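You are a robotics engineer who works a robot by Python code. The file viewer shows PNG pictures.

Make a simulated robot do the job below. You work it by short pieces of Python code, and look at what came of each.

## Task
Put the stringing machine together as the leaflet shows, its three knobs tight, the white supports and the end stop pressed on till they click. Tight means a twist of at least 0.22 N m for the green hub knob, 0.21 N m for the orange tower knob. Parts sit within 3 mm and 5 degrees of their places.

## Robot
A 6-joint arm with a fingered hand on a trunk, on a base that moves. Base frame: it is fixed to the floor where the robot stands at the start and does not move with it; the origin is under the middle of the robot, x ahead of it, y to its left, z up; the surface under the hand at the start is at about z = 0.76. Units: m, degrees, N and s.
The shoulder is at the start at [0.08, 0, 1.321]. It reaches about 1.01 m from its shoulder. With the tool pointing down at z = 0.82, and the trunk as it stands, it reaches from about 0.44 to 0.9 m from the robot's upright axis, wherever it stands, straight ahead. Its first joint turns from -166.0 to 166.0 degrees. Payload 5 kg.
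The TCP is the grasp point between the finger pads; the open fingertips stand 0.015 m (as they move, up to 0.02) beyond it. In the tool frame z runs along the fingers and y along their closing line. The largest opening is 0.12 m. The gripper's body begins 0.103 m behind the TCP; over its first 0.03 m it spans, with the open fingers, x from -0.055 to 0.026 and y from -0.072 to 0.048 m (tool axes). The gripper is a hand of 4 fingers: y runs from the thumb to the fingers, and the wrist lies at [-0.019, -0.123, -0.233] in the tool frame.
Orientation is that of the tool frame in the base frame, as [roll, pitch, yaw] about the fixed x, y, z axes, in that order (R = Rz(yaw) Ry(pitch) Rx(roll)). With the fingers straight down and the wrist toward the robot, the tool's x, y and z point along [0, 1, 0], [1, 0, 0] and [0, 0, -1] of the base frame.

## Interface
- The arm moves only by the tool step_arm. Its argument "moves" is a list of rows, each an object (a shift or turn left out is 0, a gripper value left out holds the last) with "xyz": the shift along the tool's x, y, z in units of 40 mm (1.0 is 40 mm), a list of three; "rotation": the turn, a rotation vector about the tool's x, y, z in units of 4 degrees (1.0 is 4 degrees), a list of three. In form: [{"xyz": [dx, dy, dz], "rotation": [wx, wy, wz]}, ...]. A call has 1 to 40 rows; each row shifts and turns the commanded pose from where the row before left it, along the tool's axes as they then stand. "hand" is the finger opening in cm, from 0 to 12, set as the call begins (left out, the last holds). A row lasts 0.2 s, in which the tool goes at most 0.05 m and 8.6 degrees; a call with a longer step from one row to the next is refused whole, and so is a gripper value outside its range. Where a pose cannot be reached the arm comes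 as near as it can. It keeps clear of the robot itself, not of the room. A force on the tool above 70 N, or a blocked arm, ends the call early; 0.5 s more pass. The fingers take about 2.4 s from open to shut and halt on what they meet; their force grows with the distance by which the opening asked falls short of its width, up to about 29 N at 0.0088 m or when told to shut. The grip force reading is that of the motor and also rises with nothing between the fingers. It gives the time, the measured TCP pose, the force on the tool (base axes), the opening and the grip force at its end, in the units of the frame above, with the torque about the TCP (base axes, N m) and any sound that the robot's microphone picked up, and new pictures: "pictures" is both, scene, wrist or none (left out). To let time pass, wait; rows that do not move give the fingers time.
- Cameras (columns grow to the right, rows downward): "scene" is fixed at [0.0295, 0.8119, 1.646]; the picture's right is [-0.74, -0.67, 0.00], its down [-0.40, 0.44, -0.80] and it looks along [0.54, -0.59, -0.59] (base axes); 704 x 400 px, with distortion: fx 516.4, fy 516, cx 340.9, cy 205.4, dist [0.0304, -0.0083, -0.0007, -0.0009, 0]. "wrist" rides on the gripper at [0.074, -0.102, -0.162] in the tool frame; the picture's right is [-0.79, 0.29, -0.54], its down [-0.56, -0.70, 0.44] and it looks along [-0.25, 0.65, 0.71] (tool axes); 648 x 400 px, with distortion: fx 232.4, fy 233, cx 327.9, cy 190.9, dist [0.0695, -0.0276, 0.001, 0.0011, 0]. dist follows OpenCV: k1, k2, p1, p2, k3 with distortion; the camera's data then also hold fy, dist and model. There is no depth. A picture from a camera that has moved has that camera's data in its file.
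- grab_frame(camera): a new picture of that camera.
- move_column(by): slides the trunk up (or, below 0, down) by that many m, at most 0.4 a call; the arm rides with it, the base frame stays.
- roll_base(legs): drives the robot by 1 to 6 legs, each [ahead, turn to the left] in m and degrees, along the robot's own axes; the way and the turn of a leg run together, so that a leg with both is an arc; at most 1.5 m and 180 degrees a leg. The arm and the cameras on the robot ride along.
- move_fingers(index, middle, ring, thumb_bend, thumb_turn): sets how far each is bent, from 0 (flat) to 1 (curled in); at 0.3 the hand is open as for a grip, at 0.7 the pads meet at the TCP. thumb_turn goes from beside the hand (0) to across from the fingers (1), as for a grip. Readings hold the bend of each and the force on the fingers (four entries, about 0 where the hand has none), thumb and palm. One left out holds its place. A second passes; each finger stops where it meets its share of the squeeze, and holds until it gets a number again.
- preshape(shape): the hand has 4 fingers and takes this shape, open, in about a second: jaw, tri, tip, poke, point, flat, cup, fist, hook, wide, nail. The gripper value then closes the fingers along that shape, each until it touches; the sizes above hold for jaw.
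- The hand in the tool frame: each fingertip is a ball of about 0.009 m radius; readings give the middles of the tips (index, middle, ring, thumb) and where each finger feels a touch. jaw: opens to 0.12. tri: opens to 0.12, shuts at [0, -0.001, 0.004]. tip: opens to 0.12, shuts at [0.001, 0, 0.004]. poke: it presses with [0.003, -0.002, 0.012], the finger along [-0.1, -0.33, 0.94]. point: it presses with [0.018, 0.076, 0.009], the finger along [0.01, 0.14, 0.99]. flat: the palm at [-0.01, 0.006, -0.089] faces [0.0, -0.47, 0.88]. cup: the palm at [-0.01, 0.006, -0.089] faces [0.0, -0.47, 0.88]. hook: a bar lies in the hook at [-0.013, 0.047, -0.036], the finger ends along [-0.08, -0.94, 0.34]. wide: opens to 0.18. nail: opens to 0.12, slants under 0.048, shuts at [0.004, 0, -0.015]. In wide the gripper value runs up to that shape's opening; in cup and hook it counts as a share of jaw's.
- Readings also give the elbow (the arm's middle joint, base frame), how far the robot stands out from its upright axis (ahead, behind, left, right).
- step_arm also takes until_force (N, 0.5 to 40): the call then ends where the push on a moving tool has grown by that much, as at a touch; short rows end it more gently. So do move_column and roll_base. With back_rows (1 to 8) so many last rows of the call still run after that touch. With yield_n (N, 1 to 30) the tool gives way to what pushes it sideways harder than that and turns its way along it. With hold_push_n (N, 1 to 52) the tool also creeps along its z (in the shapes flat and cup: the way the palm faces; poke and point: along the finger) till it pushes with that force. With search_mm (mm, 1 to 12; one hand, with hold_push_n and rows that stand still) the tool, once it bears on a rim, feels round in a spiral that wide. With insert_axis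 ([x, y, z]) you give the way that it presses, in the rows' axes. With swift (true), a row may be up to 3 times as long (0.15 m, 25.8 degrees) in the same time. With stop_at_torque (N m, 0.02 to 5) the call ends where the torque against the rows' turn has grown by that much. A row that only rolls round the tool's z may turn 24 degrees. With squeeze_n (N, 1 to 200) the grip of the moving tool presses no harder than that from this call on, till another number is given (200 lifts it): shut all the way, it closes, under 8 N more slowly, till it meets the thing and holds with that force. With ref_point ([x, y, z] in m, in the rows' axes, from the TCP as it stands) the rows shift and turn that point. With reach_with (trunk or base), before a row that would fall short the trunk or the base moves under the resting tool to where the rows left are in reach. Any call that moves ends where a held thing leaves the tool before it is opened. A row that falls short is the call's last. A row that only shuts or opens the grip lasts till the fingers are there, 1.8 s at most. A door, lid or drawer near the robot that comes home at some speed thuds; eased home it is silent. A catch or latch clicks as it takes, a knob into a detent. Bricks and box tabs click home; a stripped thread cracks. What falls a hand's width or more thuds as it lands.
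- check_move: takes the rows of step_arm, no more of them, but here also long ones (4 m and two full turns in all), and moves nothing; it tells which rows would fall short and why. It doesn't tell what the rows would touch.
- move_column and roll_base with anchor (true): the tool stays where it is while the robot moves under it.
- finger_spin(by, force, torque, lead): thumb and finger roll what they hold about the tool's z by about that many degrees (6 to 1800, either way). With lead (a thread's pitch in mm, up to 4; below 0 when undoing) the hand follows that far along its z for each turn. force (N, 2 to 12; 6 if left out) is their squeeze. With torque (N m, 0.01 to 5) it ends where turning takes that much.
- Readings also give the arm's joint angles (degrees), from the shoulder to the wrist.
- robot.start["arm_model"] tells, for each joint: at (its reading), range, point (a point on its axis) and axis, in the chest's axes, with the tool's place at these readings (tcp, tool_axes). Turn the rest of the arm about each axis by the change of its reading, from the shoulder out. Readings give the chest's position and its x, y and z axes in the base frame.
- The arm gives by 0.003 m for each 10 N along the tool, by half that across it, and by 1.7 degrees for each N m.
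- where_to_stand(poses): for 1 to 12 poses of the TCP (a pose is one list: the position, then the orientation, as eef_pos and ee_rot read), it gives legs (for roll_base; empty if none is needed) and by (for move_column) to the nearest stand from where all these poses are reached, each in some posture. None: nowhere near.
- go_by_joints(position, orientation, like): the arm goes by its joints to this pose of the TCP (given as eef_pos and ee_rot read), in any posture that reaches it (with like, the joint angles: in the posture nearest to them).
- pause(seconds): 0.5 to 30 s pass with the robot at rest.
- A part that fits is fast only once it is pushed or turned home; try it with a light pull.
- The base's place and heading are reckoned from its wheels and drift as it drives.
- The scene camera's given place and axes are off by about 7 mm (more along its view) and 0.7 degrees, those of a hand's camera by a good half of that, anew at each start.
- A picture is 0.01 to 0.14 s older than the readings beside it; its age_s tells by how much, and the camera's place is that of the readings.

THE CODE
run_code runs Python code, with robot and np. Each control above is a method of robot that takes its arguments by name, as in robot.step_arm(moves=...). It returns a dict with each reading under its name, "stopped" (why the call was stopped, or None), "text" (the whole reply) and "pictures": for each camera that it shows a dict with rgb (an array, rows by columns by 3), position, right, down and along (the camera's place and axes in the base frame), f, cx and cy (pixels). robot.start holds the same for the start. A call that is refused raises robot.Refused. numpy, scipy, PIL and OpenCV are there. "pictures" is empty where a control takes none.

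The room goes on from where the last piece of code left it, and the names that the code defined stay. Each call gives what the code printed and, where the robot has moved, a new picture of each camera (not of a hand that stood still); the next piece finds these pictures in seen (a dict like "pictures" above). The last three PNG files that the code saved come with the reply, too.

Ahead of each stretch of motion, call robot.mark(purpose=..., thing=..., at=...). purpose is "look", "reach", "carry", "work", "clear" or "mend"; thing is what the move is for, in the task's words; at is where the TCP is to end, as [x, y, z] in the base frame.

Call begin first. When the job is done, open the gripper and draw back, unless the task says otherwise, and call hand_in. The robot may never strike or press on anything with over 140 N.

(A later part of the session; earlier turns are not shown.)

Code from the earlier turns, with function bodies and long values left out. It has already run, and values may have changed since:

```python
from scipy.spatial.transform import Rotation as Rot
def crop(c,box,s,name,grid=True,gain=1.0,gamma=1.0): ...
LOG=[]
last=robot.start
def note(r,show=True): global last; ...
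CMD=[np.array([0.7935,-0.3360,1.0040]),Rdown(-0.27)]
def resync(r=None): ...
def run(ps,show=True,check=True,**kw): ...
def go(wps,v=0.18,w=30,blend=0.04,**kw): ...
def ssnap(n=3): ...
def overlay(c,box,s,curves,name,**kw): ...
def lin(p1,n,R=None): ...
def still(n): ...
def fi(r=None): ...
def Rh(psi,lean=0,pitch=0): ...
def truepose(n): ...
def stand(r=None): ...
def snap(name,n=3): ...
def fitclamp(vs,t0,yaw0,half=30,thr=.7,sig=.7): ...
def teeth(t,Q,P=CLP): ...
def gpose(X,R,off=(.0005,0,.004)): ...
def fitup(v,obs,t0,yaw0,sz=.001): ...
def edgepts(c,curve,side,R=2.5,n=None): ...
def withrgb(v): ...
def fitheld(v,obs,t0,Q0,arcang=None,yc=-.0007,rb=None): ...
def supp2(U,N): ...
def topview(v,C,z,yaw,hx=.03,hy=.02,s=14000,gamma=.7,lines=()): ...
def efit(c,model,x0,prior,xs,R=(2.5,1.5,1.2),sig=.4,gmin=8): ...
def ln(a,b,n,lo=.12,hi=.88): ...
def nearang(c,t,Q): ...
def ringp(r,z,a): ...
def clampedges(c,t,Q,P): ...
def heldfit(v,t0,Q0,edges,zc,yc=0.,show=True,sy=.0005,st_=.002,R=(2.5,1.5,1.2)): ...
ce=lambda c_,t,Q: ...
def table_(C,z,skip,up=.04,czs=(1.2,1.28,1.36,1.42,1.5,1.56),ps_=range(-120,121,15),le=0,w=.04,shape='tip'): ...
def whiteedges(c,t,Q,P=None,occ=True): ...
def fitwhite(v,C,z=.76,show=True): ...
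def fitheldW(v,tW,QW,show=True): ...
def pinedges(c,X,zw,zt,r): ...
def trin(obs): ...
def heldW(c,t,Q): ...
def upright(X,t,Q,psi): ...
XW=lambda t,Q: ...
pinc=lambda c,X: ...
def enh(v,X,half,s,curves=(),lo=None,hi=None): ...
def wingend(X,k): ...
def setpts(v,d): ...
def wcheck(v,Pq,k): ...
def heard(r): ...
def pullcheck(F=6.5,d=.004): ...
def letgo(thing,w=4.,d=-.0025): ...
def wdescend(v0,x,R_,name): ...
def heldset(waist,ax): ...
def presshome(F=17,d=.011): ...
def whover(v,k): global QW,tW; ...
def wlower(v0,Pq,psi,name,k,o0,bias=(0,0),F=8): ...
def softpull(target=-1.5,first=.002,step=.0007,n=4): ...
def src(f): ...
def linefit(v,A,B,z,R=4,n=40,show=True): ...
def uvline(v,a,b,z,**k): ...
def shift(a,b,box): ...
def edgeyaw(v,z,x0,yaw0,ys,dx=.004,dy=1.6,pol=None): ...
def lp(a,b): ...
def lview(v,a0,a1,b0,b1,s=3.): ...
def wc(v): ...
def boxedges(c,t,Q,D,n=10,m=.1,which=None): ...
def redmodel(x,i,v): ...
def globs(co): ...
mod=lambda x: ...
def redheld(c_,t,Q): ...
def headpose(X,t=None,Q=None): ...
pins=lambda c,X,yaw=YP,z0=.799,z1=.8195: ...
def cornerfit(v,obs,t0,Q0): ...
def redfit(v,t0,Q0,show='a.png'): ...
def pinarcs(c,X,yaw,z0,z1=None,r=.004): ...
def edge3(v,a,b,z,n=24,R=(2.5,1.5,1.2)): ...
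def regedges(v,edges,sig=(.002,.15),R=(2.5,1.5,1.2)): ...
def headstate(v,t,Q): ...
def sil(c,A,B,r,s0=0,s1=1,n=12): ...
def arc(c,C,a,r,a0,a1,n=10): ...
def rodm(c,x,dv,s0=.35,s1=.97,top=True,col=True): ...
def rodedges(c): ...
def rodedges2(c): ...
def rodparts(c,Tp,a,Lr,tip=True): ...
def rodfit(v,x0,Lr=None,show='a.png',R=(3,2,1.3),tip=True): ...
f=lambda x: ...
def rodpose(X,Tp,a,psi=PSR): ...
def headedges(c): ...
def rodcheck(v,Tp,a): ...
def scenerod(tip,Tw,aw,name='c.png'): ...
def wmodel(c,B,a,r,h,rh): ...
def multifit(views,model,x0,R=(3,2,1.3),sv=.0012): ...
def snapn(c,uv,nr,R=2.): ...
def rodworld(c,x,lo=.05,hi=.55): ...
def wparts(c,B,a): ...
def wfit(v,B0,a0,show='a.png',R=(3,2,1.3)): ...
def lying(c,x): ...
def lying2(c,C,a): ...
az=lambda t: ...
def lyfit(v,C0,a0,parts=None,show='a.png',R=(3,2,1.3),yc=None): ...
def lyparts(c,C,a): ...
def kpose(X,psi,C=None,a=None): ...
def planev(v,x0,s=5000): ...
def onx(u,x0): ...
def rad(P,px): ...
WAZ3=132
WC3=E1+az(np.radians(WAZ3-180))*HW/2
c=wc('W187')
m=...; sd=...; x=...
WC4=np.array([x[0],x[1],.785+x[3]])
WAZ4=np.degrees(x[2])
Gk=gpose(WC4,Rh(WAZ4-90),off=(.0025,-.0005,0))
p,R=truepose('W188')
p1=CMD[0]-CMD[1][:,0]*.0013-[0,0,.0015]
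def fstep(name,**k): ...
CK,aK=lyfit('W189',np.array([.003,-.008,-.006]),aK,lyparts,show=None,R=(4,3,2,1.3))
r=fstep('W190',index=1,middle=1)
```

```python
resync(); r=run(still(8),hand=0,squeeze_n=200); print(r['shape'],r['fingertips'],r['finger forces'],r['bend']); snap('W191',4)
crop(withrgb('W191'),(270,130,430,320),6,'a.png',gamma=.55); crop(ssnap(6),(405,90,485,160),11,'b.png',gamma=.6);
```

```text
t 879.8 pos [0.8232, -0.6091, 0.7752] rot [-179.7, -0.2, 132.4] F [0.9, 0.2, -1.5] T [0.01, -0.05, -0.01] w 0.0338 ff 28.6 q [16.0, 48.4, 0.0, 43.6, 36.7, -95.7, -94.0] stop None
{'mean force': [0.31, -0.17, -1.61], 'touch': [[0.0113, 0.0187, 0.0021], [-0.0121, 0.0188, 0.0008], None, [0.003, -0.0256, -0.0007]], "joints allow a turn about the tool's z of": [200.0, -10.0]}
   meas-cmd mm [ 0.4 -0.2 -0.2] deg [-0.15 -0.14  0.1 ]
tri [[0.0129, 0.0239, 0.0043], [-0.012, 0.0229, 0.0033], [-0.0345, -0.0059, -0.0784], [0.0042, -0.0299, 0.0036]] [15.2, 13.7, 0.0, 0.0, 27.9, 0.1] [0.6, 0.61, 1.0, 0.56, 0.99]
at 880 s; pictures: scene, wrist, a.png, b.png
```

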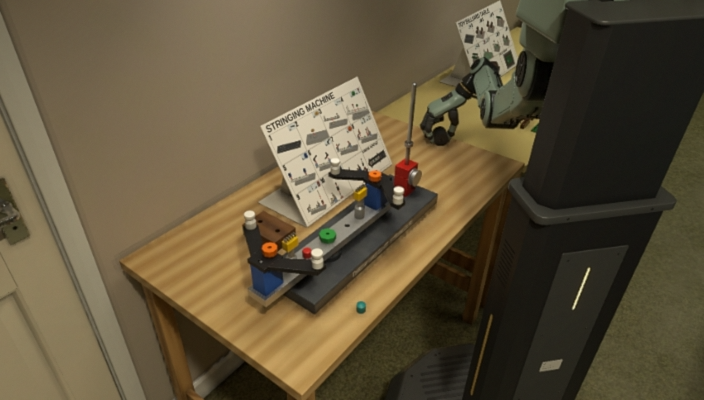

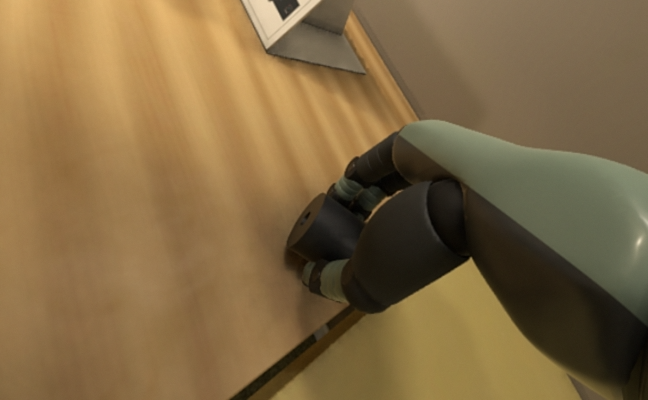

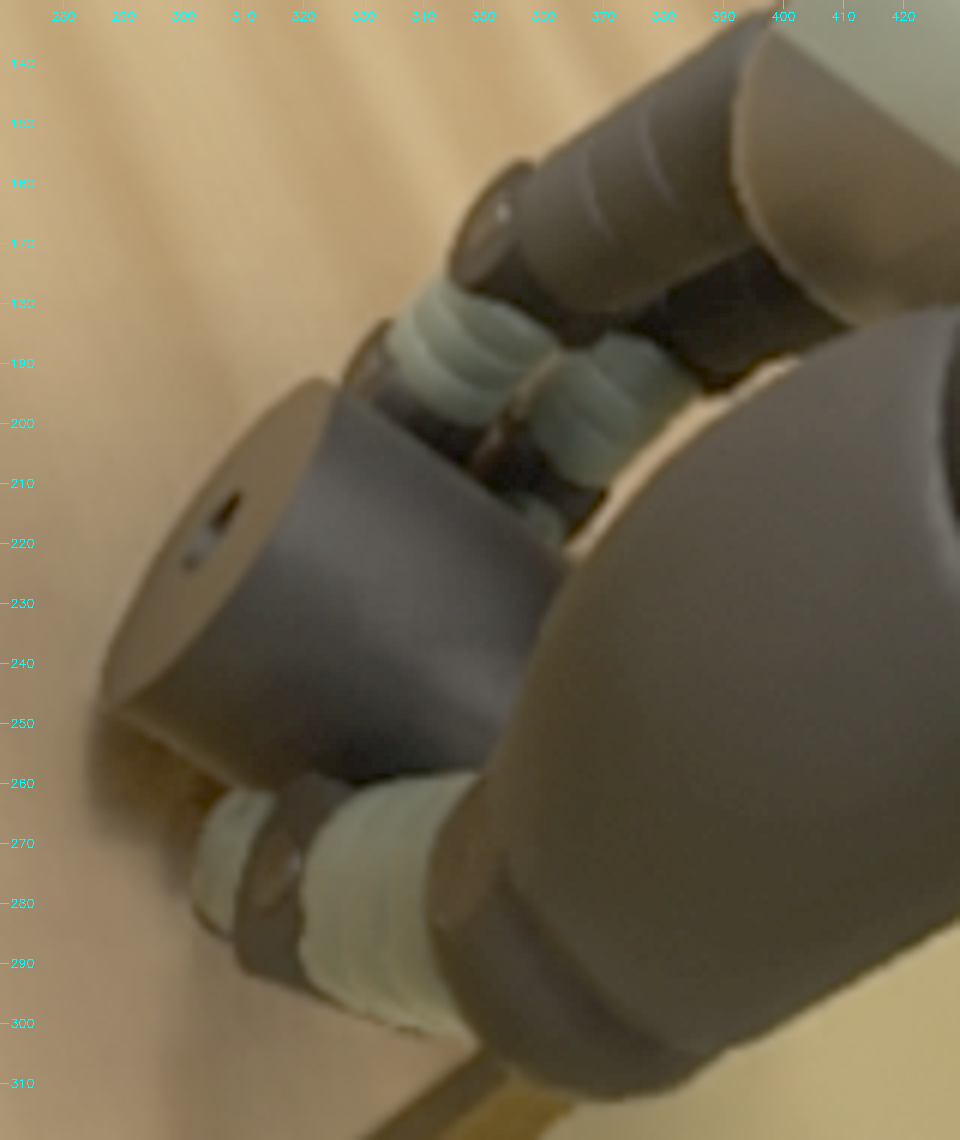

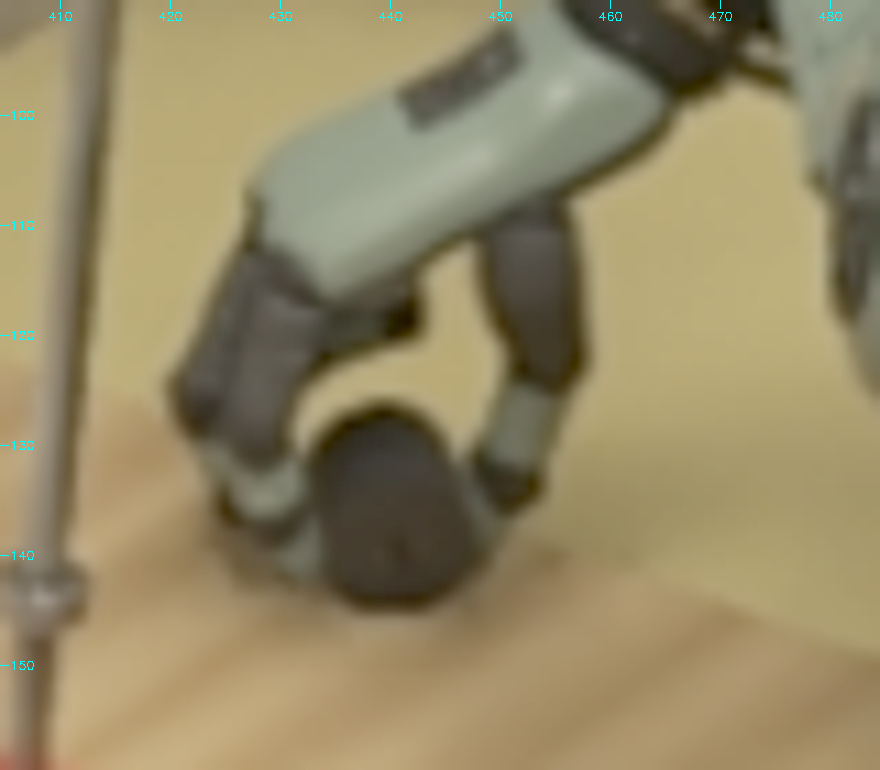

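```python
import inspect
print(last['text'])
print(CMD, stand())
s=ssnap(3); c=snap('W192',4)
from PIL import Image
Image.fromarray(s['rgb']).resize((1408,800),Image.LANCZOS).save('s.png')
im=(255*(c['rgb']/255.)**.6).astype(np.uint8)
Image.fromarray(im).resize((1296,800),Image.LANCZOS).save('w.png')
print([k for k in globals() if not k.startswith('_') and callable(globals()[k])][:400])
```

```text
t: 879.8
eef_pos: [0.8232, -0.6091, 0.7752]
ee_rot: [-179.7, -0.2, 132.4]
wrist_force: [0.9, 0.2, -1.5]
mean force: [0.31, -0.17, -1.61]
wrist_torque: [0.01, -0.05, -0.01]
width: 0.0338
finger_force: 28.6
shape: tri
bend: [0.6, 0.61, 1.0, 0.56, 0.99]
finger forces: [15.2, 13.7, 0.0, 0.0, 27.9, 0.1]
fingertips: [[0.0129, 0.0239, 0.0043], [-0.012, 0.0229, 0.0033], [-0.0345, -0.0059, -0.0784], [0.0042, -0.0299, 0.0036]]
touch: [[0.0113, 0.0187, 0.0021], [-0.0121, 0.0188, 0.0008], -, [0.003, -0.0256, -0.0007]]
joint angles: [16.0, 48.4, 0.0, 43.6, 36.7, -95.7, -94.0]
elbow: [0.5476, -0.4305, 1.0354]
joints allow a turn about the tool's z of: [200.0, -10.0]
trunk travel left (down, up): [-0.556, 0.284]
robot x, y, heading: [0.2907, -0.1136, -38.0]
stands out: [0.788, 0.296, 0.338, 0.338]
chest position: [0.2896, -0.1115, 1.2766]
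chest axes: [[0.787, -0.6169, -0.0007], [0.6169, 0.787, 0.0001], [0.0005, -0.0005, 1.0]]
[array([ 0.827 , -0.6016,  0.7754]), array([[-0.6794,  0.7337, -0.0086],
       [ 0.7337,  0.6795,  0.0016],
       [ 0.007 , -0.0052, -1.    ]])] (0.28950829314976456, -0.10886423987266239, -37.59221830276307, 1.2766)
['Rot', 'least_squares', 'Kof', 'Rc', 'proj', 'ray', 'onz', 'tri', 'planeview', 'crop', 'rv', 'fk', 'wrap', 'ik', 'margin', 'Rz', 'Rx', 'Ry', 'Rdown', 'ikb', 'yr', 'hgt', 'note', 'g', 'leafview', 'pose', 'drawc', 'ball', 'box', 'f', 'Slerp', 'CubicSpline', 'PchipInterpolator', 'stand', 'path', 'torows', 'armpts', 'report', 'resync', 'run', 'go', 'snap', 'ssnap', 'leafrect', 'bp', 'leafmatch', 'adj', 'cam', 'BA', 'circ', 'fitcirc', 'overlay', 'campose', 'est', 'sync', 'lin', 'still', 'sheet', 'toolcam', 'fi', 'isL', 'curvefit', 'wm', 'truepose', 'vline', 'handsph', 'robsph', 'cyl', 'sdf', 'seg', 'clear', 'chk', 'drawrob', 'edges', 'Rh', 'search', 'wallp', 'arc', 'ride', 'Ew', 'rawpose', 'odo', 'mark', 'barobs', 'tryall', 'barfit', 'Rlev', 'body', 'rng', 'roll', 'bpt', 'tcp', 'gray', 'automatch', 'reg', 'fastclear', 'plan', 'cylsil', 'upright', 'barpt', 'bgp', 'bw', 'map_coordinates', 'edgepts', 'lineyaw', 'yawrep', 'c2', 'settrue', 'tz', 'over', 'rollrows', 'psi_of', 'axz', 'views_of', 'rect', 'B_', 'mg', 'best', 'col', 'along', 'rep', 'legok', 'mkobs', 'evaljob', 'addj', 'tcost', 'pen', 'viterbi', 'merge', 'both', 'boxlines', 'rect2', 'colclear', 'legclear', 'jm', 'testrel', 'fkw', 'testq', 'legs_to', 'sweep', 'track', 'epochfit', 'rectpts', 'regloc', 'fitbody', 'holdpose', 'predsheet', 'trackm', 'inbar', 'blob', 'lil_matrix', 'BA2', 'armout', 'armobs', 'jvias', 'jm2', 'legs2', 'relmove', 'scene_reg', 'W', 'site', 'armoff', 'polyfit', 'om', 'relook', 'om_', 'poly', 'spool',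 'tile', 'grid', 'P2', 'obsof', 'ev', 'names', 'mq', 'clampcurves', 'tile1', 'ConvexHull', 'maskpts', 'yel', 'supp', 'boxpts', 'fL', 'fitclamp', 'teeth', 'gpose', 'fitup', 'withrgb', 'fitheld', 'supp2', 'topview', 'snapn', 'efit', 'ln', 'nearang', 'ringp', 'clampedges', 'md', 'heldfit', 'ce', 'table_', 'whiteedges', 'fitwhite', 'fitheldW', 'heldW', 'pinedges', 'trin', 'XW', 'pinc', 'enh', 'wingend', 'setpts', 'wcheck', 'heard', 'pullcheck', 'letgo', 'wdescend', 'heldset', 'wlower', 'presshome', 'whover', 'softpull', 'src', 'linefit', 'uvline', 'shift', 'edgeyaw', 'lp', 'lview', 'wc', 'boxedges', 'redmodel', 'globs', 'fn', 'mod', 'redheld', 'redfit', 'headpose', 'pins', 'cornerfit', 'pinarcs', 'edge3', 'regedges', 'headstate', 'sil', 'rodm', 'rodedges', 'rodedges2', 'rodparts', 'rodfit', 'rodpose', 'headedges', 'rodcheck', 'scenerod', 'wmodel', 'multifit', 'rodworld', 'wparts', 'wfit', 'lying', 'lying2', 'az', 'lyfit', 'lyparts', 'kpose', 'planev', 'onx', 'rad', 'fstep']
at 880 s; pictures: s.png, w.png
```

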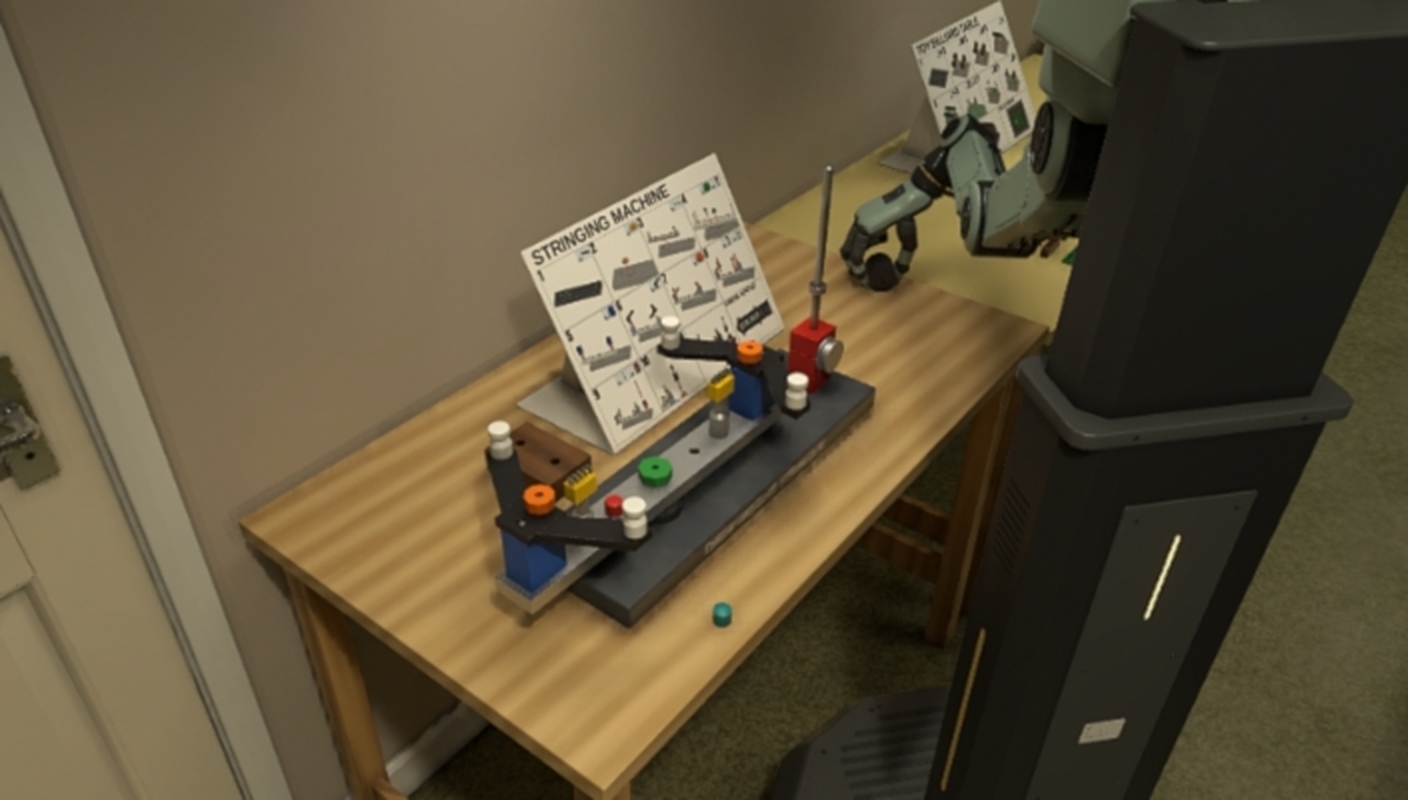

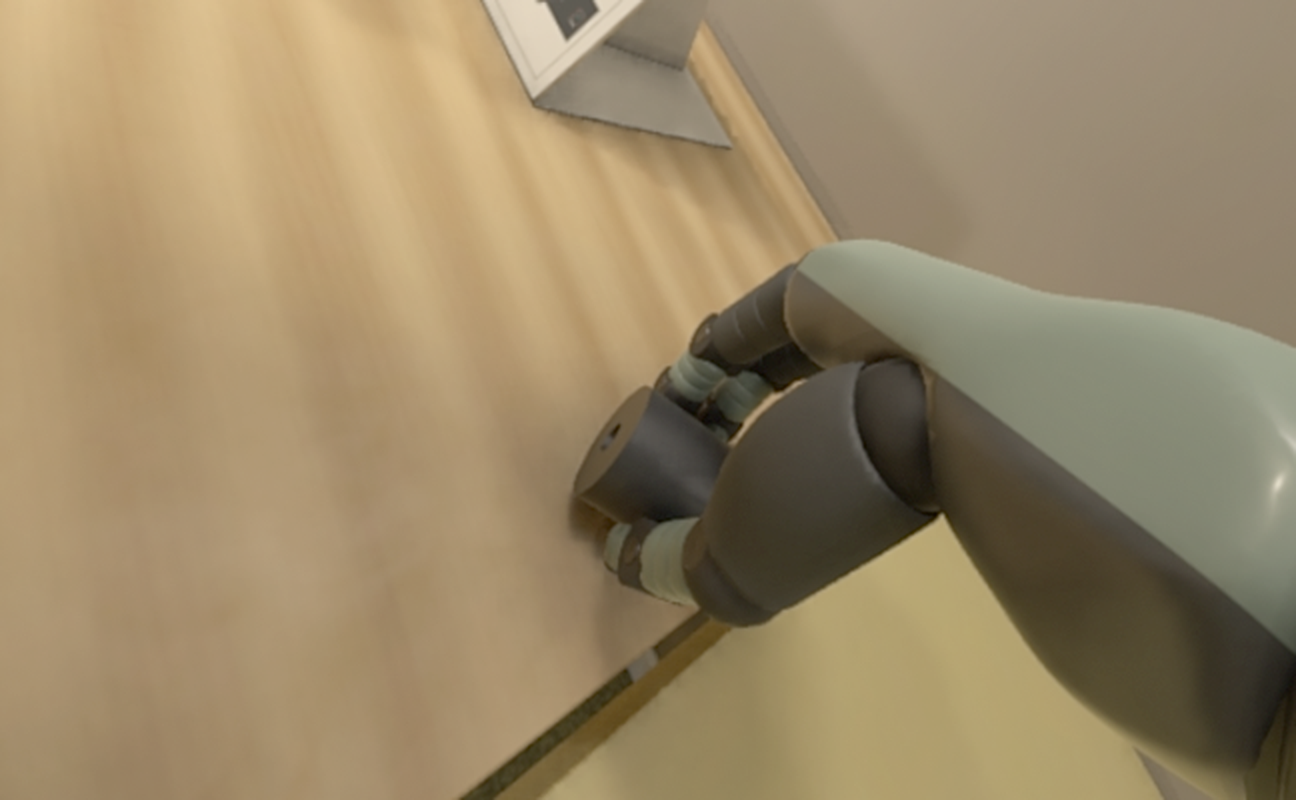

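```python
for i,r in enumerate(LOG[-26:]):
    R=Rot.from_euler('xyz',r['ee_rot'],degrees=True).as_matrix()
    print(len(LOG)-26+i,'t',r['t'],r.get('shape'),'pos',r['eef_pos'],'lean %.0f'%np.degrees(np.arcsin(R[2,0])),'F',r.get('mean force',r['wrist_force']),'T',r['wrist_torque'],'w',r['width'],'ff',r['finger_force'],'\n     bend',r['bend'],'f',r['finger forces'],'stop',r['stopped'],r.get('heard'),'\n     tips',r['fingertips'],'\n     touch',r.get('touch'))
```

```text
bend [0.64, 0.93, 0.95, 0.65, 1.0] f [0.1, 0.1, 0.0, 0.0, 0.0, 0.1] stop the held thing left the tool; the commanded pose is now the measured one None 
     tips [[0.0011, 0.0176, 0.0047], [-0.0111, -0.005, -0.0547], [-0.032, -0.0077, -0.0653], [0.0, -0.0159, 0.0032]] 
     touch None
272 t 846.5 tip pos [0.8523, -0.5086, 0.861] lean -0 F [-0.7, -0.2, -0.2] T [-0.04, 0.03, 0.01] w 0.0886 ff 0.0 
     bend [0.4, 0.93, 0.95, 0.41, 0.99] f [0.0, 0.0, 0.0, 0.1, 0.0, 0.0] stop None None 
     tips [[0.0004, 0.0541, 0.0055], [-0.0111, -0.005, -0.0547], [-0.0334, -0.0079, -0.0654], [0.0001, -0.0547, 0.0037]] 
     touch None
273 t 847.7 tip pos [0.9132, -0.5574, 0.8623] lean 0 F [-0.3, 0.4, -0.2] T [0.01, -0.03, -0.01] w 0.0886 ff 0.0 
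     bend [0.4, 0.93, 0.95, 0.41, 0.99] f [0.1, 0.1, 0.0, 0.1, 0.0, 0.0] stop None None 
     tips [[0.0004, 0.0541, 0.0055], [-0.0111, -0.005, -0.0547], [-0.0334, -0.0079, -0.0654], [0.0001, -0.0547, 0.0037]] 
     touch None
274 t 848.6 tri pos [0.9137, -0.5567, 0.8606] lean 0 F [0.1, 0.1, 0.3] T [0.0, 0.02, 0.04] w 0.1128 ff 0.0 
     bend [0.32, 0.33, 0.95, 0.34, 0.98] f [0.0, 0.0, 0.0, 0.0, 0.1, 0.0] stop None None 
     tips [[0.0099, 0.0627, 0.0055], [-0.012, 0.065, 0.006], [-0.0334, -0.0079, -0.0654], [-0.0004, -0.0704, 0.0014]] 
     touch None
275 t 852.7 tri pos [0.913, -0.5596, 0.7821] lean -0 F [0.0, 0.4, -0.3] T [0.01, 0.03, -0.02] w 0.0692 ff 0.1 
     bend [0.46, 0.47, 0.95, 0.47, 1.0] f [0.1, 0.0, 0.0, 0.1, 0.1, 0.0] stop None None 
     tips [[0.0108, 0.0433, 0.0044], [-0.0108, 0.0444, 0.0043], [-0.0334, -0.0079, -0.0654], [0.0002, -0.0451, 0.0033]] 
     touch None
276 t 855.0 tri pos [0.9133, -0.5597, 0.7843] lean 0 F [-0.05, 0.15, 0.07] T [0.01, -0.02, 0.0] w 0.0399 ff 28.5 
     bend [0.57, 0.57, 1.0, 0.55, 1.0] f [13.4, 13.4, 0.1, 0.1, 26.3, 0.1] stop None None 
     tips [[0.0105, 0.0292, 0.0051], [-0.0122, 0.0288, 0.0049], [-0.0336, -0.0073, -0.0767], [-0.0011, -0.0322, 0.0031]] 
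     touch [[0.0107, 0.0232, 0.003], [-0.0117, 0.0223, 0.0017], None, [-0.0001, -0.0257, 0.0001]]
277 t 856.1 fingers pos [0.9134, -0.5598, 0.7844] lean 0 F [-0.99, 0.73, -1.62] T [0.01, -0.05, 0.02] w 0.0463 ff 26.1 
     bend [0.57, 0.57, 0.89, 0.55, 1.0] f [13.1, 13.0, 0.0, 0.0, 26.4, 0.1] stop None None 
     tips [[0.0105, 0.0292, 0.0051], [-0.0122, 0.0288, 0.0049], [-0.0344, -0.0052, -0.0529], [-0.0011, -0.0322, 0.0031]] 
     touch [[0.0103, 0.0235, 0.0028], [-0.0127, 0.0224, 0.0023], None, [-0.0003, -0.025, -0.0008]]
278 t 857.9 fingers pos [0.9128, -0.56, 0.8007] lean -0 F [-0.4, -0.3, -6.6] T [-0.04, 0.06, -0.01] w 0.0464 ff 26.3 
     bend [0.56, 0.57, 0.87, 0.55, 1.0] f [13.7, 13.2, 0.0, 0.0, 26.1, 0.0] stop None None 
     tips [[0.0105, 0.0292, 0.0051], [-0.0122, 0.0288, 0.0049], [-0.035, -0.0043, -0.0507], [0.0006, -0.0313, 0.0023]] 
     touch [[0.0114, 0.0241, 0.0035], [-0.0116, 0.0234, 0.002], None, [-0.0002, -0.0246, 0.0]]
279 t 858.9 fingers pos [0.9129, -0.5599, 0.8007] lean -0 F [0.05, 0.09, -7.55] T [0.01, 0.01, 0.01] w 0.0464 ff 26.7 
     bend [0.56, 0.57, 0.79, 0.55, 1.0] f [13.7, 13.2, 0.0, 0.1, 26.1, 0.0] stop None None 
     tips [[0.0105, 0.0292, 0.0051], [-0.0122, 0.0288, 0.0049], [-0.0361, 0.003, -0.0328], [0.0006, -0.0313, 0.0023]] 
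     touch [[0.0112, 0.0237, 0.0022], [-0.0119, 0.0229, 0.0015], None, [0.0, -0.0253, 0.0004]]
280 t 859.8 fingers pos [0.9129, -0.5599, 0.8006] lean -0 F [-0.01, 0.14, -7.57] T [-0.02, 0.04, 0.01] w 0.0464 ff 27.2 
     bend [0.56, 0.57, 0.76, 0.55, 1.0] f [14.0, 13.7, 0.1, 0.0, 26.8, 0.1] stop None None 
     tips [[0.0105, 0.0292, 0.0051], [-0.0122, 0.0288, 0.0049], [-0.0343, 0.006, -0.0224], [0.0006, -0.0313, 0.0023]] 
     touch [[0.0106, 0.0245, 0.0036], [-0.0121, 0.0236, 0.0017], None, [-0.0005, -0.0254, -0.0003]]
281 t 860.7 fingers pos [0.9129, -0.5599, 0.8007] lean -0 F [0.15, 0.09, -7.78] T [-0.01, 0.06, -0.03] w 0.0464 ff 27.2 
     bend [0.56, 0.57, 0.72, 0.55, 1.0] f [13.9, 13.6, 0.1, 0.0, 26.6, 0.1] stop None None 
     tips [[0.0105, 0.0292, 0.0051], [-0.0122, 0.0288, 0.0049], [-0.0348, 0.0124, -0.0111], [0.0006, -0.0313, 0.0023]] 
     touch [[0.0109, 0.024, 0.0027], [-0.0124, 0.0244, 0.0012], None, [-0.0004, -0.0253, -0.0004]]
282 t 861.6 fingers pos [0.9129, -0.5599, 0.8007] lean -0 F [0.33, 0.29, -7.49] T [0.02, 0.01, 0.04] w 0.0464 ff 27.1 
     bend [0.56, 0.57, 0.65, 0.55, 1.0] f [14.0, 13.6, 0.0, 0.1, 26.7, 0.0] stop None None 
     tips [[0.0105, 0.0292, 0.0051], [-0.0122, 0.0288, 0.0049], [-0.0353, 0.0197, -0.0031], [0.0006, -0.0313, 0.0023]] 
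     touch [[0.0117, 0.024, 0.0033], [-0.012, 0.0246, 0.0024], None, [0.0001, -0.0256, -0.0006]]
283 t 865.4 fingers pos [0.8123, -0.5035, 0.8629] lean 66 F [0.0, 0.5, -1.2] T [-0.02, 0.03, -0.04] w 0.0007 ff 0.2 
     bend [0.7, 0.71, 0.61, 0.65, 1.0] f [0.1, 0.1, 0.0, 0.1, 0.0, 0.1] stop stopped in row 17: the held thing left the tool; the commanded pose is now the measured one None 
     tips [[0.0089, 0.0126, 0.0007], [-0.0117, 0.0117, -0.0022], [-0.035, 0.0244, -0.0003], [0.0031, 0.0013, -0.0061]] 
     touch None
284 t 870.3 tri pos [0.7398, -0.54, 0.8516] lean -0 F [0.2, -1.0, 0.3] T [0.04, 0.03, 0.01] w 0.0895 ff 0.1 
     bend [0.4, 0.4, 0.95, 0.4, 0.99] f [0.0, 0.0, 0.1, 0.0, 0.0, 0.1] stop None None 
     tips [[0.0103, 0.0526, 0.005], [-0.0112, 0.054, 0.0045], [-0.0326, -0.0092, -0.065], [0.0002, -0.0548, 0.0032]] 
     touch None
285 t 871.9 tri pos [0.8214, -0.6082, 0.8499] lean 0 F [0.9, 0.4, -0.3] T [0.0, 0.02, 0.0] w 0.0895 ff 0.2 
     bend [0.4, 0.4, 0.95, 0.4, 0.99] f [0.0, 0.0, 0.0, 0.0, 0.0, 0.0] stop None None 
     tips [[0.0103, 0.0526, 0.005], [-0.0112, 0.054, 0.0045], [-0.0326, -0.0092, -0.065], [0.0002, -0.0548, 0.0032]] 
     touch None
286 t 872.8 tri pos [0.8204, -0.6067, 0.8516] lean 0 F [-0.1, -0.7, 0.6] T [0.01, 0.02, -0.02] w 0.1144 ff 0.0 
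     bend [0.31, 0.3, 0.95, 0.3, 0.98] f [0.0, 0.0, 0.1, 0.1, 0.1, 0.0] stop None None 
     tips [[0.0103, 0.0671, 0.0054], [-0.0107, 0.0688, 0.005], [-0.0326, -0.0092, -0.065], [0.0003, -0.0695, 0.0019]] 
     touch None
287 t 874.7 tri pos [0.8222, -0.6072, 0.7782] lean 0 F [0.2, 0.6, 0.1] T [0.0, 0.0, 0.01] w 0.0676 ff 0.1 
     bend [0.47, 0.48, 0.95, 0.47, 1.0] f [0.0, 0.0, 0.1, 0.1, 0.0, 0.0] stop None None 
     tips [[0.011, 0.0427, 0.0045], [-0.0109, 0.0435, 0.0045], [-0.0329, -0.0079, -0.0656], [-0.0005, -0.0443, 0.0043]] 
     touch None
288 t 875.3 tri pos [0.8225, -0.61, 0.7765] lean 0 F [0.3, -0.5, -0.5] T [-0.03, 0.0, 0.01] w 0.0676 ff 0.1 
     bend [0.47, 0.48, 0.95, 0.47, 1.0] f [0.0, 0.1, 0.0, 0.0, 0.1, 0.0] stop None None 
     tips [[0.011, 0.0427, 0.0045], [-0.0109, 0.0435, 0.0045], [-0.0329, -0.0079, -0.0656], [-0.0005, -0.0443, 0.0043]] 
     touch None
289 t 876.4 fingers pos [0.8221, -0.608, 0.7758] lean 0 F [0.8, 0.44, 0.2] T [-0.09, 0.14, -0.03] w 0.0427 ff 18.8 
     bend [0.63, 0.64, 0.95, 0.55, 0.99] f [9.4, 8.6, 0.0, 0.1, 20.8, 0.0] stop None None 
     tips [[0.0124, 0.0209, 0.003], [-0.0123, 0.022, 0.0014], [-0.0329, -0.0079, -0.0656], [0.0021, -0.0357, 0.0043]] 
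     touch [[0.0134, 0.015, 0.0021], [-0.0121, 0.0163, 0.0004], None, [0.0042, -0.0341, -0.0009]]
290 t 877.8 fingers pos [0.8228, -0.6089, 0.7754] lean 0 F [0.7, 0.9, -0.22] T [0.02, 0.0, -0.04] w 0.0426 ff 16.2 
     bend [0.64, 0.66, 0.95, 0.54, 0.99] f [8.2, 8.6, 0.1, 0.0, 15.9, 0.0] stop None None 
     tips [[0.0079, 0.0203, 0.0033], [-0.0137, 0.02, -0.0003], [-0.0329, -0.0079, -0.0656], [0.0036, -0.037, 0.0049]] 
     touch [[0.0097, 0.0143, 0.0009], [-0.0123, 0.013, -0.001], None, [0.0034, -0.0342, -0.0057]]
291 t 879.8 tri pos [0.8232, -0.6091, 0.7752] lean 0 F [0.31, -0.17, -1.61] T [0.01, -0.05, -0.01] w 0.0338 ff 28.6 
     bend [0.6, 0.61, 1.0, 0.56, 0.99] f [15.2, 13.7, 0.0, 0.0, 27.9, 0.1] stop None None 
     tips [[0.0129, 0.0239, 0.0043], [-0.012, 0.0229, 0.0033], [-0.0345, -0.0059, -0.0784], [0.0042, -0.0299, 0.0036]] 
     touch [[0.0113, 0.0187, 0.0021], [-0.0121, 0.0188, 0.0008], None, [0.003, -0.0256, -0.0007]]
at 880 s; pictures: none, as the robot has not moved
```

```python
for i in list(range(266,272))+[282,283]:
    r=LOG[i]
    R=Rot.from_euler('xyz',r['ee_rot'],degrees=True).as_matrix()
    print(i,'t',r['t'],r.get('shape'),'pos',r['eef_pos'],r['ee_rot'],'lean %.0f'%np.degrees(np.arcsin(R[2,0])),'F',r.get('mean force',r['wrist_force']),'T',r['wrist_torque'],'w',r['width'],'ff',r['finger_force'],'\n     bend',r['bend'],'f',r['finger forces'],'stop',r['stopped'],r.get('heard'),'\n     tips',r['fingertips'],'\n     touch',r.get('touch'),'\n  q',r['joint angles'],r['chest position'],r['elbow'])
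print(LOG[283]['text'])
print(LOG[271]['text'])
```

```text
266 t 829.9 tip pos [0.7074, -0.235, 1.1003] [177.3, 0.1, 64.5] lean -0 F [0.02, -0.09, 0.14] T [0.0, -0.02, -0.01] w 0.0688 ff 0.0 
     bend [0.46, 0.93, 0.95, 0.48, 1.0] f [0.0, 0.1, 0.1, 0.0, 0.1, 0.1] stop None None 
     tips [[-0.0009, 0.0451, 0.0047], [-0.0103, -0.0035, -0.0548], [-0.0336, -0.0084, -0.0644], [0.0003, -0.0461, 0.003]] 
     touch None 
  q [-16.1, 10.2, 0.0, 118.4, -2.4, -89.0, 2.9] [0.144, 0.0016, 1.5397] [0.3054, -0.0878, 1.1449]
267 t 833.7 tip pos [0.864, -0.577, 1.1384] [180.0, -35.1, 9.6] lean 35 F [-0.3, 0.0, 0.1] T [0.0, -0.01, 0.0] w 0.0689 ff 0.0 
     bend [0.46, 0.93, 0.95, 0.48, 1.0] f [0.1, 0.0, 0.1, 0.1, 0.0, 0.0] stop None None 
     tips [[-0.0009, 0.0451, 0.0047], [-0.0103, -0.0035, -0.0548], [-0.0336, -0.0084, -0.0644], [0.0003, -0.0461, 0.003]] 
     touch None 
  q [3.7, 44.5, 0.0, 59.3, -1.4, -54.6, 51.2] [0.144, 0.0015, 1.5397] [0.4419, -0.2568, 1.2762]
268 t 837.9 tip pos [0.8627, -0.5774, 0.8489] [180.0, -35.1, 9.6] lean 35 F [-0.1, 0.6, -0.7] T [0.03, 0.02, 0.0] w 0.0689 ff 0.0 
     bend [0.46, 0.93, 0.95, 0.48, 1.0] f [0.1, 0.0, 0.1, 0.0, 0.0, 0.0] stop None None 
     tips [[-0.0009, 0.0451, 0.0047], [-0.0103, -0.0035, -0.0548], [-0.0336, -0.0084, -0.0644], [0.0003, -0.0461, 0.003]] 
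     touch None 
  q [3.7, 44.7, 0.0, 59.0, -1.4, -54.5, 51.2] [0.1447, 0.0019, 1.2465] [0.443, -0.2538, 0.9863]
269 t 839.8 tip pos [0.862, -0.5743, 0.7927] [179.9, -35.1, 9.7] lean 35 F [-0.9, 0.6, 0.3] T [0.03, -0.02, 0.0] w 0.0689 ff 0.1 
     bend [0.46, 0.93, 0.95, 0.48, 1.0] f [0.0, 0.0, 0.0, 0.0, 0.0, 0.0] stop None None 
     tips [[-0.0009, 0.0451, 0.0047], [-0.0103, -0.0035, -0.0548], [-0.0336, -0.0084, -0.0644], [0.0003, -0.0461, 0.003]] 
     touch None 
  q [3.7, 43.4, 0.0, 52.3, -1.6, -46.4, 51.4] [0.1446, 0.0019, 1.2466] [0.4372, -0.2527, 0.9784]
270 t 842.2 tip pos [0.8604, -0.575, 0.7932] [-179.9, -35.1, 9.5] lean 35 F [-0.15, -0.02, -0.06] T [0.07, 0.02, 0.01] w 0.0425 ff 28.9 
     bend [0.54, 1.0, 1.0, 0.56, 1.0] f [26.1, 0.1, 0.0, 0.0, 25.0, 0.0] stop None None 
     tips [[-0.0001, 0.0325, 0.0046], [-0.0109, -0.0039, -0.0671], [-0.0329, -0.0073, -0.0746], [-0.0003, -0.0296, 0.003]] 
     touch [[0.0016, 0.0262, 0.0053], None, None, [0.0012, -0.0234, 0.0045]] 
  q [3.8, 43.5, 0.0, 52.1, -1.5, -46.4, 51.4] [0.1447, 0.0017, 1.2466] [0.4361, -0.2493, 0.9771]
271 t 843.6 tip pos [0.862, -0.5754, 0.8265] [-179.9, -35.0, 9.6] lean 35 F [0.2, -0.1, 0.9] T [0.03, 0.0, 0.02] w 0.0152 ff 0.1 
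     bend [0.64, 0.93, 0.95, 0.65, 1.0] f [0.1, 0.1, 0.0, 0.0, 0.0, 0.1] stop the held thing left the tool; the commanded pose is now the measured one None 
     tips [[0.0011, 0.0176, 0.0047], [-0.0111, -0.005, -0.0547], [-0.032, -0.0077, -0.0653], [0.0, -0.0159, 0.0032]] 
     touch None 
  q [3.7, 43.7, 0.0, 52.3, -1.5, -47.0, 51.4] [0.1431, 0.0013, 1.2781] [0.4387, -0.2551, 1.0072]
282 t 861.6 fingers pos [0.9129, -0.5599, 0.8007] [180.0, 0.1, 19.5] lean -0 F [0.33, 0.29, -7.49] T [0.02, 0.01, 0.04] w 0.0464 ff 27.1 
     bend [0.56, 0.57, 0.65, 0.55, 1.0] f [14.0, 13.6, 0.0, 0.1, 26.7, 0.0] stop None None 
     tips [[0.0105, 0.0292, 0.0051], [-0.0122, 0.0288, 0.0049], [-0.0353, 0.0197, -0.0031], [0.0006, -0.0313, 0.0023]] 
     touch [[0.0117, 0.024, 0.0033], [-0.012, 0.0246, 0.0024], None, [0.0001, -0.0256, -0.0006]] 
  q [-6.7, 51.4, 0.0, 41.8, -24.9, -65.0, 44.1] [0.206, -0.0481, 1.2772] [0.5623, -0.2752, 1.0523]
283 t 865.4 fingers pos [0.8123, -0.5035, 0.8629] [-170.0, -65.8, 29.0] lean 66 F [0.0, 0.5, -1.2] T [-0.02, 0.03, -0.04] w 0.0007 ff 0.2 
     bend [0.7, 0.71, 0.61, 0.65, 1.0] f [0.1, 0.1, 0.0, 0.1, 0.0, 0.1] stop stopped in row 17: the held thing left the tool; the commanded pose is now the measured one None 
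     tips [[0.0089, 0.0126, 0.0007], [-0.0117, 0.0117, -0.0022], [-0.035, 0.0244, -0.0003], [0.0031, 0.0013, -0.0061]] 
     touch None 
  q [18.7, 24.0, 0.0, 77.0, 59.6, -64.2, 13.0] [0.2051, -0.0465, 1.2763] [0.3797, -0.2615, 0.9215]
t: 865.4
eef_pos: [0.8123, -0.5035, 0.8629]
ee_rot: [-170.0, -65.8, 29.0]
wrist_force: [0.0, 0.5, -1.2]
wrist_torque: [-0.02, 0.03, -0.04]
width: 0.0007
finger_force: 0.2
shape: fingers
bend: [0.7, 0.71, 0.61, 0.65, 1.0]
finger forces: [0.1, 0.1, 0.0, 0.1, 0.0, 0.1]
fingertips: [[0.0089, 0.0126, 0.0007], [-0.0117, 0.0117, -0.0022], [-0.035, 0.0244, -0.0003], [0.0031, 0.0013, -0.0061]]
joint angles: [18.7, 24.0, 0.0, 77.0, 59.6, -64.2, 13.0]
elbow: [0.3797, -0.2615, 0.9215]
joints allow a turn about the tool's z of: [120.0, -60.0]
trunk travel left (down, up): [-0.556, 0.284]
robot x, y, heading: [0.2025, -0.0508, -38.1]
stands out: [0.817, 0.296, 0.338, 0.338]
chest position: [0.2051, -0.0465, 1.2763]
chest axes: [[0.788, -0.6156, 0.0], [0.6156, 0.788, -0.0001], [0.0, 0.0001, 1.0]]
stopped in row 17: the held thing left the tool; the commanded pose is now the measured one
t: 843.6
eef_pos: [0.862, -0.5754, 0.8265]
ee_rot: [-179.9, -35.0, 9.6]
wrist_force: [0.2, -0.1, 0.9]
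wrist_torque: [0.03, 0.0, 0.02]
width: 0.0152
finger_force: 0.1
shape: tip
bend: [0.64, 0.93, 0.95, 0.65, 1.0]
finger forces: [0.1, 0.1, 0.0, 0.0, 0.0, 0.1]
fingertips: [[0.0011, 0.0176, 0.0047], [-0.0111, -0.005, -0.0547], [-0.032, -0.0077, -0.0653], [0.0, -0.0159, 0.0032]]
joint angles: [3.7, 43.7, 0.0, 52.3, -1.5, -47.0, 51.4]
elbow: [0.4387, -0.2551, 1.0072]
trunk travel left (down, up): [-0.557, 0.283]
robot x, y, heading: [0.1445, 0.001, -38.1]
stands out: [0.954, 0.296, 0.338, 0.338]
chest position: [0.1431, 0.0013, 1.2781]
chest axes: [[0.7891, -0.6143, 0.0001], [0.6143, 0.7891, 0.0], [-0.0001, 0.0001, 1.0]]
stopped: the held thing left the tool; the commanded pose is now the measured one
at 880 s; pictures: none, as the robot has not moved
```

```python
print(CK,aK)
for i,r in enumerate(LOG):
    if 'fingertips' not in r: continue
    R=Rot.from_euler('xyz',r['ee_rot'],degrees=True).as_matrix()
    F=R.T@np.array(r.get('mean force',r['wrist_force'])); T=R.T@np.array(r['wrist_torque'])
    if max(r['finger forces'])>4 and (abs(F[0])>2.0 or abs(T[2])>.12 or abs(F[2])>5):
        t=np.array(r['fingertips'])*1e3
        print(i,r['t'],r.get('shape'),'Ft',F.round(1),'Tt',T.round(2),'f',np.array(r['finger forces'])[[0,1,2,4]],'idx',t[0].round(1),'mid',t[1].round(1),'th',t[3].round(1))
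```

```text
[ 0.0055 -0.0086 -0.0105] [ 0.9999 -0.0121  0.0069]
15 28.3 tri Ft [ 0.  -1.2 -5.8] Tt [0.1  0.04 0.05] f [3.2 1.3 0.  6.9] idx [12.3 26.7  4.6] mid [-10.8  27.1   4.2] th [  0.1 -33.2   4.2]
17 31.0 tri Ft [ 0.6  0.2 -5.6] Tt [ 0.15  0.08 -0.04] f [2.3 0.  0.  5. ] idx [11.  31.8  4.8] mid [-10.9  31.7   3.8] th [  0.  -39.3   2.1]
18 32.1 tri Ft [ 0.6 -1.7 -8.3] Tt [ 0.4   0.03 -0.  ] f [0.8 0.7 0.1 9.3] idx [10.3 27.5  5.1] mid [-10.2  28.    3.9] th [  0.7 -36.5   4. ]
56 102.8 tri Ft [ 3.9 -1.7  4.2] Tt [ 0.    0.11 -0.08] f [ 0.8 10.4  0.1  0. ] idx [11.   2.2  4. ] mid [-11.8   5.9   4.7] th [-0.3 -6.6  2. ]
57 107.8 tri Ft [ 2.4 -4.7  2.2] Tt [-0.09  0.03 -0.02] f [0.  0.1 0.  4.8] idx [11.7  0.8  4.1] mid [-12.    4.9   3.6] th [-2.1 -5.9  2.4]
63 122.1 tri Ft [-1.3 -0.1 15.4] Tt [-0.01  0.   -0.  ] f [13.3 12.6  0.  26. ] idx [10.8 32.3  5.1] mid [-12.   32.    4.9] th [  0.1 -37.1   3.6]
64 127.4 tri Ft [-1.4 -0.1 15.2] Tt [-0.04  0.    0.01] f [13.1 12.6  0.  25.9] idx [10.8 32.3  5.1] mid [-12.   32.    4.9] th [ -0.8 -37.1   3.8]
65 129.2 tri Ft [-0.4  0.3 14.9] Tt [-0.07 -0.01 -0.01] f [13.2 12.7  0.  26.4] idx [10.8 32.3  5.1] mid [-10.2  32.    5. ] th [  1.4 -37.1   3.8]
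66 131.2 tri Ft [-0.6 -0.4 14.7] Tt [-0.04 -0.03  0.01] f [13.5 12.7  0.  26.3] idx [10.8 32.3  5.1] mid [-10.2  32.    5. ] th [ -0.6 -36.5   3.2]
67 132.6 tri Ft [-1.4 -0.8 14.8] Tt [-0.05 -0.01  0.03] f [13.5 12.4  0.  26.5] idx [10.8 32.3  5.1] mid [-10.2  32.    5. ] th [ -0.6 -36.5   3.2]
68 137.9 tri Ft [-0.7 -0.5 15.9] Tt [-0.02  0.02  0.01] f [13.6 13.1  0.1 26.8] idx [10.6 31.6  4.4] mid [-12.5  31.7   5.6] th [ -0.6 -36.5   3.2]
69 140.1 tri Ft [-2.7 -1.4 15.4] Tt [-0.02  0.01  0.01] f [13.7 13.   0.  27. ] idx [10.6 31.6  4.4] mid [-12.5  31.7   5.6] th [ -0.6 -36.5   3.2]
70 143.0 tri Ft [ 0.4 -0.4 15.9] Tt [-0.    0.02  0.04] f [14.  12.7  0.  27.1] idx [10.6 31.6  4.4] mid [-12.5  31.7   5.6] th [ -0.6 -36.5   3.2]
71 143.5 tri Ft [-0.5 -0.3 15.6] Tt [-0.04  0.04 -0.01] f [14.1 12.6  0.  27.1] idx [10.6 31.6  4.4] mid [-12.5  31.7   5.6] th [ -0.6 -36.5   3.2]
72 146.4 tri Ft [-0.  -0.1 11.3] Tt [ 0.09  0.03 -0.  ] f [13.7 13.3  0.  26.9] idx [10.6 31.6  4.4] mid [-12.5  31.7   5.6] th [ -0.6 -36.5   3.2]
73 147.5 tri Ft [0.4 0.9 6.5] Tt [ 0.08 -0.   -0.01] f [14.1 13.7  0.  26.8] idx [10.6 31.6  4.4] mid [-12.5  31.7   5.6] th [ -0.6 -36.5   3.2]
97 263.8 tip Ft [-0.3  0.1 -0.2] Tt [-0.01 -0.   -0.24] f [20.6  0.   0.1 20.7] idx [ 1.  25.3  3.8] mid [-11.4  -3.  -69. ] th [ -1.1 -27.4   4.1]
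98 264.8 tip Ft [-3.8  0.7  0.4] Tt [-0.07 -0.01 -0.3 ] f [20.8  0.   0.  21.4] idx [ 1.4 26.   4.9] mid [-11.4  -3.  -69. ] th [ -2.3 -26.8   3.4]
153 427.8 tip Ft [ 2.5 -1.7 -4.3] Tt [-0.03  0.02 -0.05] f [15.9  0.   0.  17.3] idx [ 3.3 19.3  6. ] mid [-10.7  -3.2 -68.8] th [ -0.2 -23.4   3.6]
157 492.3 tip Ft [ 0.  -0.2 -0.2] Tt [-0.01  0.02 -0.28] f [20.9  0.   0.1 20.4] idx [ 1.  21.4  3.7] mid [-10.9  -2.7 -69.2] th [ -2.9 -22.2   3. ]
170 593.5 tip Ft [-2.  -0.2  1. ] Tt [-0.03  0.03 -0.24] f [19.7  0.1  0.  19.9] idx [ 2.7 19.1  5.2] mid [-12.6  -1.6 -68.6] th [ -0.4 -24.2   3.4]
171 594.4 tip Ft [-3.2 -0.5 -0. ] Tt [-0.03 -0.   -0.31] f [20.   0.   0.  20.8] idx [ 2.7 19.1  5.2] mid [-12.6  -1.6 -68.6] th [ -0.4 -24.2   3.4]
200 683.7 tip Ft [ 0.  -0.  -5.2] Tt [-0.02  0.03  0.05] f [20.7  0.1  0.  22. ] idx [ 2.2 14.2  4.2] mid [-11.4  -3.5 -69.4] th [ -1.2 -16.2   3.1]
201 684.8 tip Ft [-3.3 -2.5  4.3] Tt [-0.03 -0.04  0.02] f [19.   0.   0.  21.1] idx [ 2.2 14.2  4.2] mid [-11.4  -3.5 -69.4] th [ -1.2 -16.2   3.1]
240 769.9 tip Ft [4.2 0.9 1.8] Tt [-0.1  -0.01 -0.04] f [20.7  0.   0.  20.4] idx [ 2.  16.3  4.3] mid [-10.7  -2.  -69.8] th [  2.  -14.1   3.5]
241 770.8 tip Ft [ 7.  -1.5 -2.2] Tt [-0.09  0.02 -0.04] f [20.1  0.1  0.1 21.1] idx [ 2.  16.3  4.3] mid [-10.7  -2.  -69.8] th [  2.1 -16.    2.4]
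242 771.9 tip Ft [10.9 -1.8 -3.2] Tt [-0.05  0.   -0.05] f [20.2  0.   0.  21.7] idx [ 2.  16.3  4.3] mid [-10.7  -2.  -69.8] th [  2.4 -16.1   3.1]
243 772.8 tip Ft [13.6 -2.8 -5.7] Tt [-0.04  0.02 -0.07] f [20.3  0.1  0.1 23. ] idx [ 2.  16.3  4.3] mid [-10.7  -2.  -69.8] th [  2.4 -16.1   3.1]
244 777.8 tip Ft [14.4 -3.3 -5.9] Tt [-0.04  0.01  0.02] f [20.6  0.   0.  23.7] idx [ 2.  16.3  4.3] mid [-10.7  -2.  -69.8] th [  1.8 -16.5   3. ]
245 778.9 tip Ft [ 3.4 -0.1  0.1] Tt [-0.1   0.01  0.07] f [21.8  0.   0.  21.3] idx [ 2.  16.3  4.3] mid [-10.7  -2.  -69.8] th [ -0.7 -15.2   3.2]
246 780.0 tip Ft [ 2.7 -0.8  3.1] Tt [-0.12  0.01  0.03] f [21.1  0.   0.  21.2] idx [ 2.  16.3  4.3] mid [-10.7  -2.  -69.8] th [ -0.7 -15.2   3.2]
253 795.9 tri Ft [-0.6  0.3  5.5] Tt [-0.01  0.01 -0.  ] f [12.3 11.5  0.  23.6] idx [11.1 31.6  5.4] mid [-11.3  31.7   4. ] th [  0.9 -32.    2.8]
254 798.2 tri Ft [ 0.4 -0.1  5.1] Tt [-0.01  0.01 -0.02] f [11.7 12.1  0.  23.8] idx [11.7 30.1  4.8] mid [-11.5  30.8   3.3] th [  0.9 -32.    2.8]
278 857.9 fingers Ft [-0.5  0.1  6.6] Tt [-0.02 -0.07  0.01] f [13.7 13.2  0.  26.1] idx [10.5 29.2  5.1] mid [-12.2  28.8   4.9] th [  0.6 -31.3   2.3]
279 858.9 fingers Ft [ 0.1 -0.1  7.5] Tt [ 0.01 -0.01 -0.01] f [13.7 13.2  0.  26.1] idx [10.5 29.2  5.1] mid [-12.2  28.8   4.9] th [  0.6 -31.3   2.3]
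280 859.8 fingers Ft [ 0.1 -0.1  7.6] Tt [-0.01 -0.04 -0.01] f [14.  13.7  0.1 26.8] idx [10.5 29.2  5.1] mid [-12.2  28.8   4.9] th [  0.6 -31.3   2.3]
281 860.7 fingers Ft [ 0.2 -0.   7.8] Tt [ 0.01 -0.06  0.03] f [13.9 13.6  0.1 26.6] idx [10.5 29.2  5.1] mid [-12.2  28.8   4.9] th [  0.6 -31.3   2.3]
282 861.6 fingers Ft [ 0.4 -0.2  7.5] Tt [ 0.02 -0.   -0.04] f [14.  13.6  0.  26.7] idx [10.5 29.2  5.1] mid [-12.2  28.8   4.9] th [  0.6 -31.3   2.3]
at 880 s; pictures: none, as the robot has not moved
```

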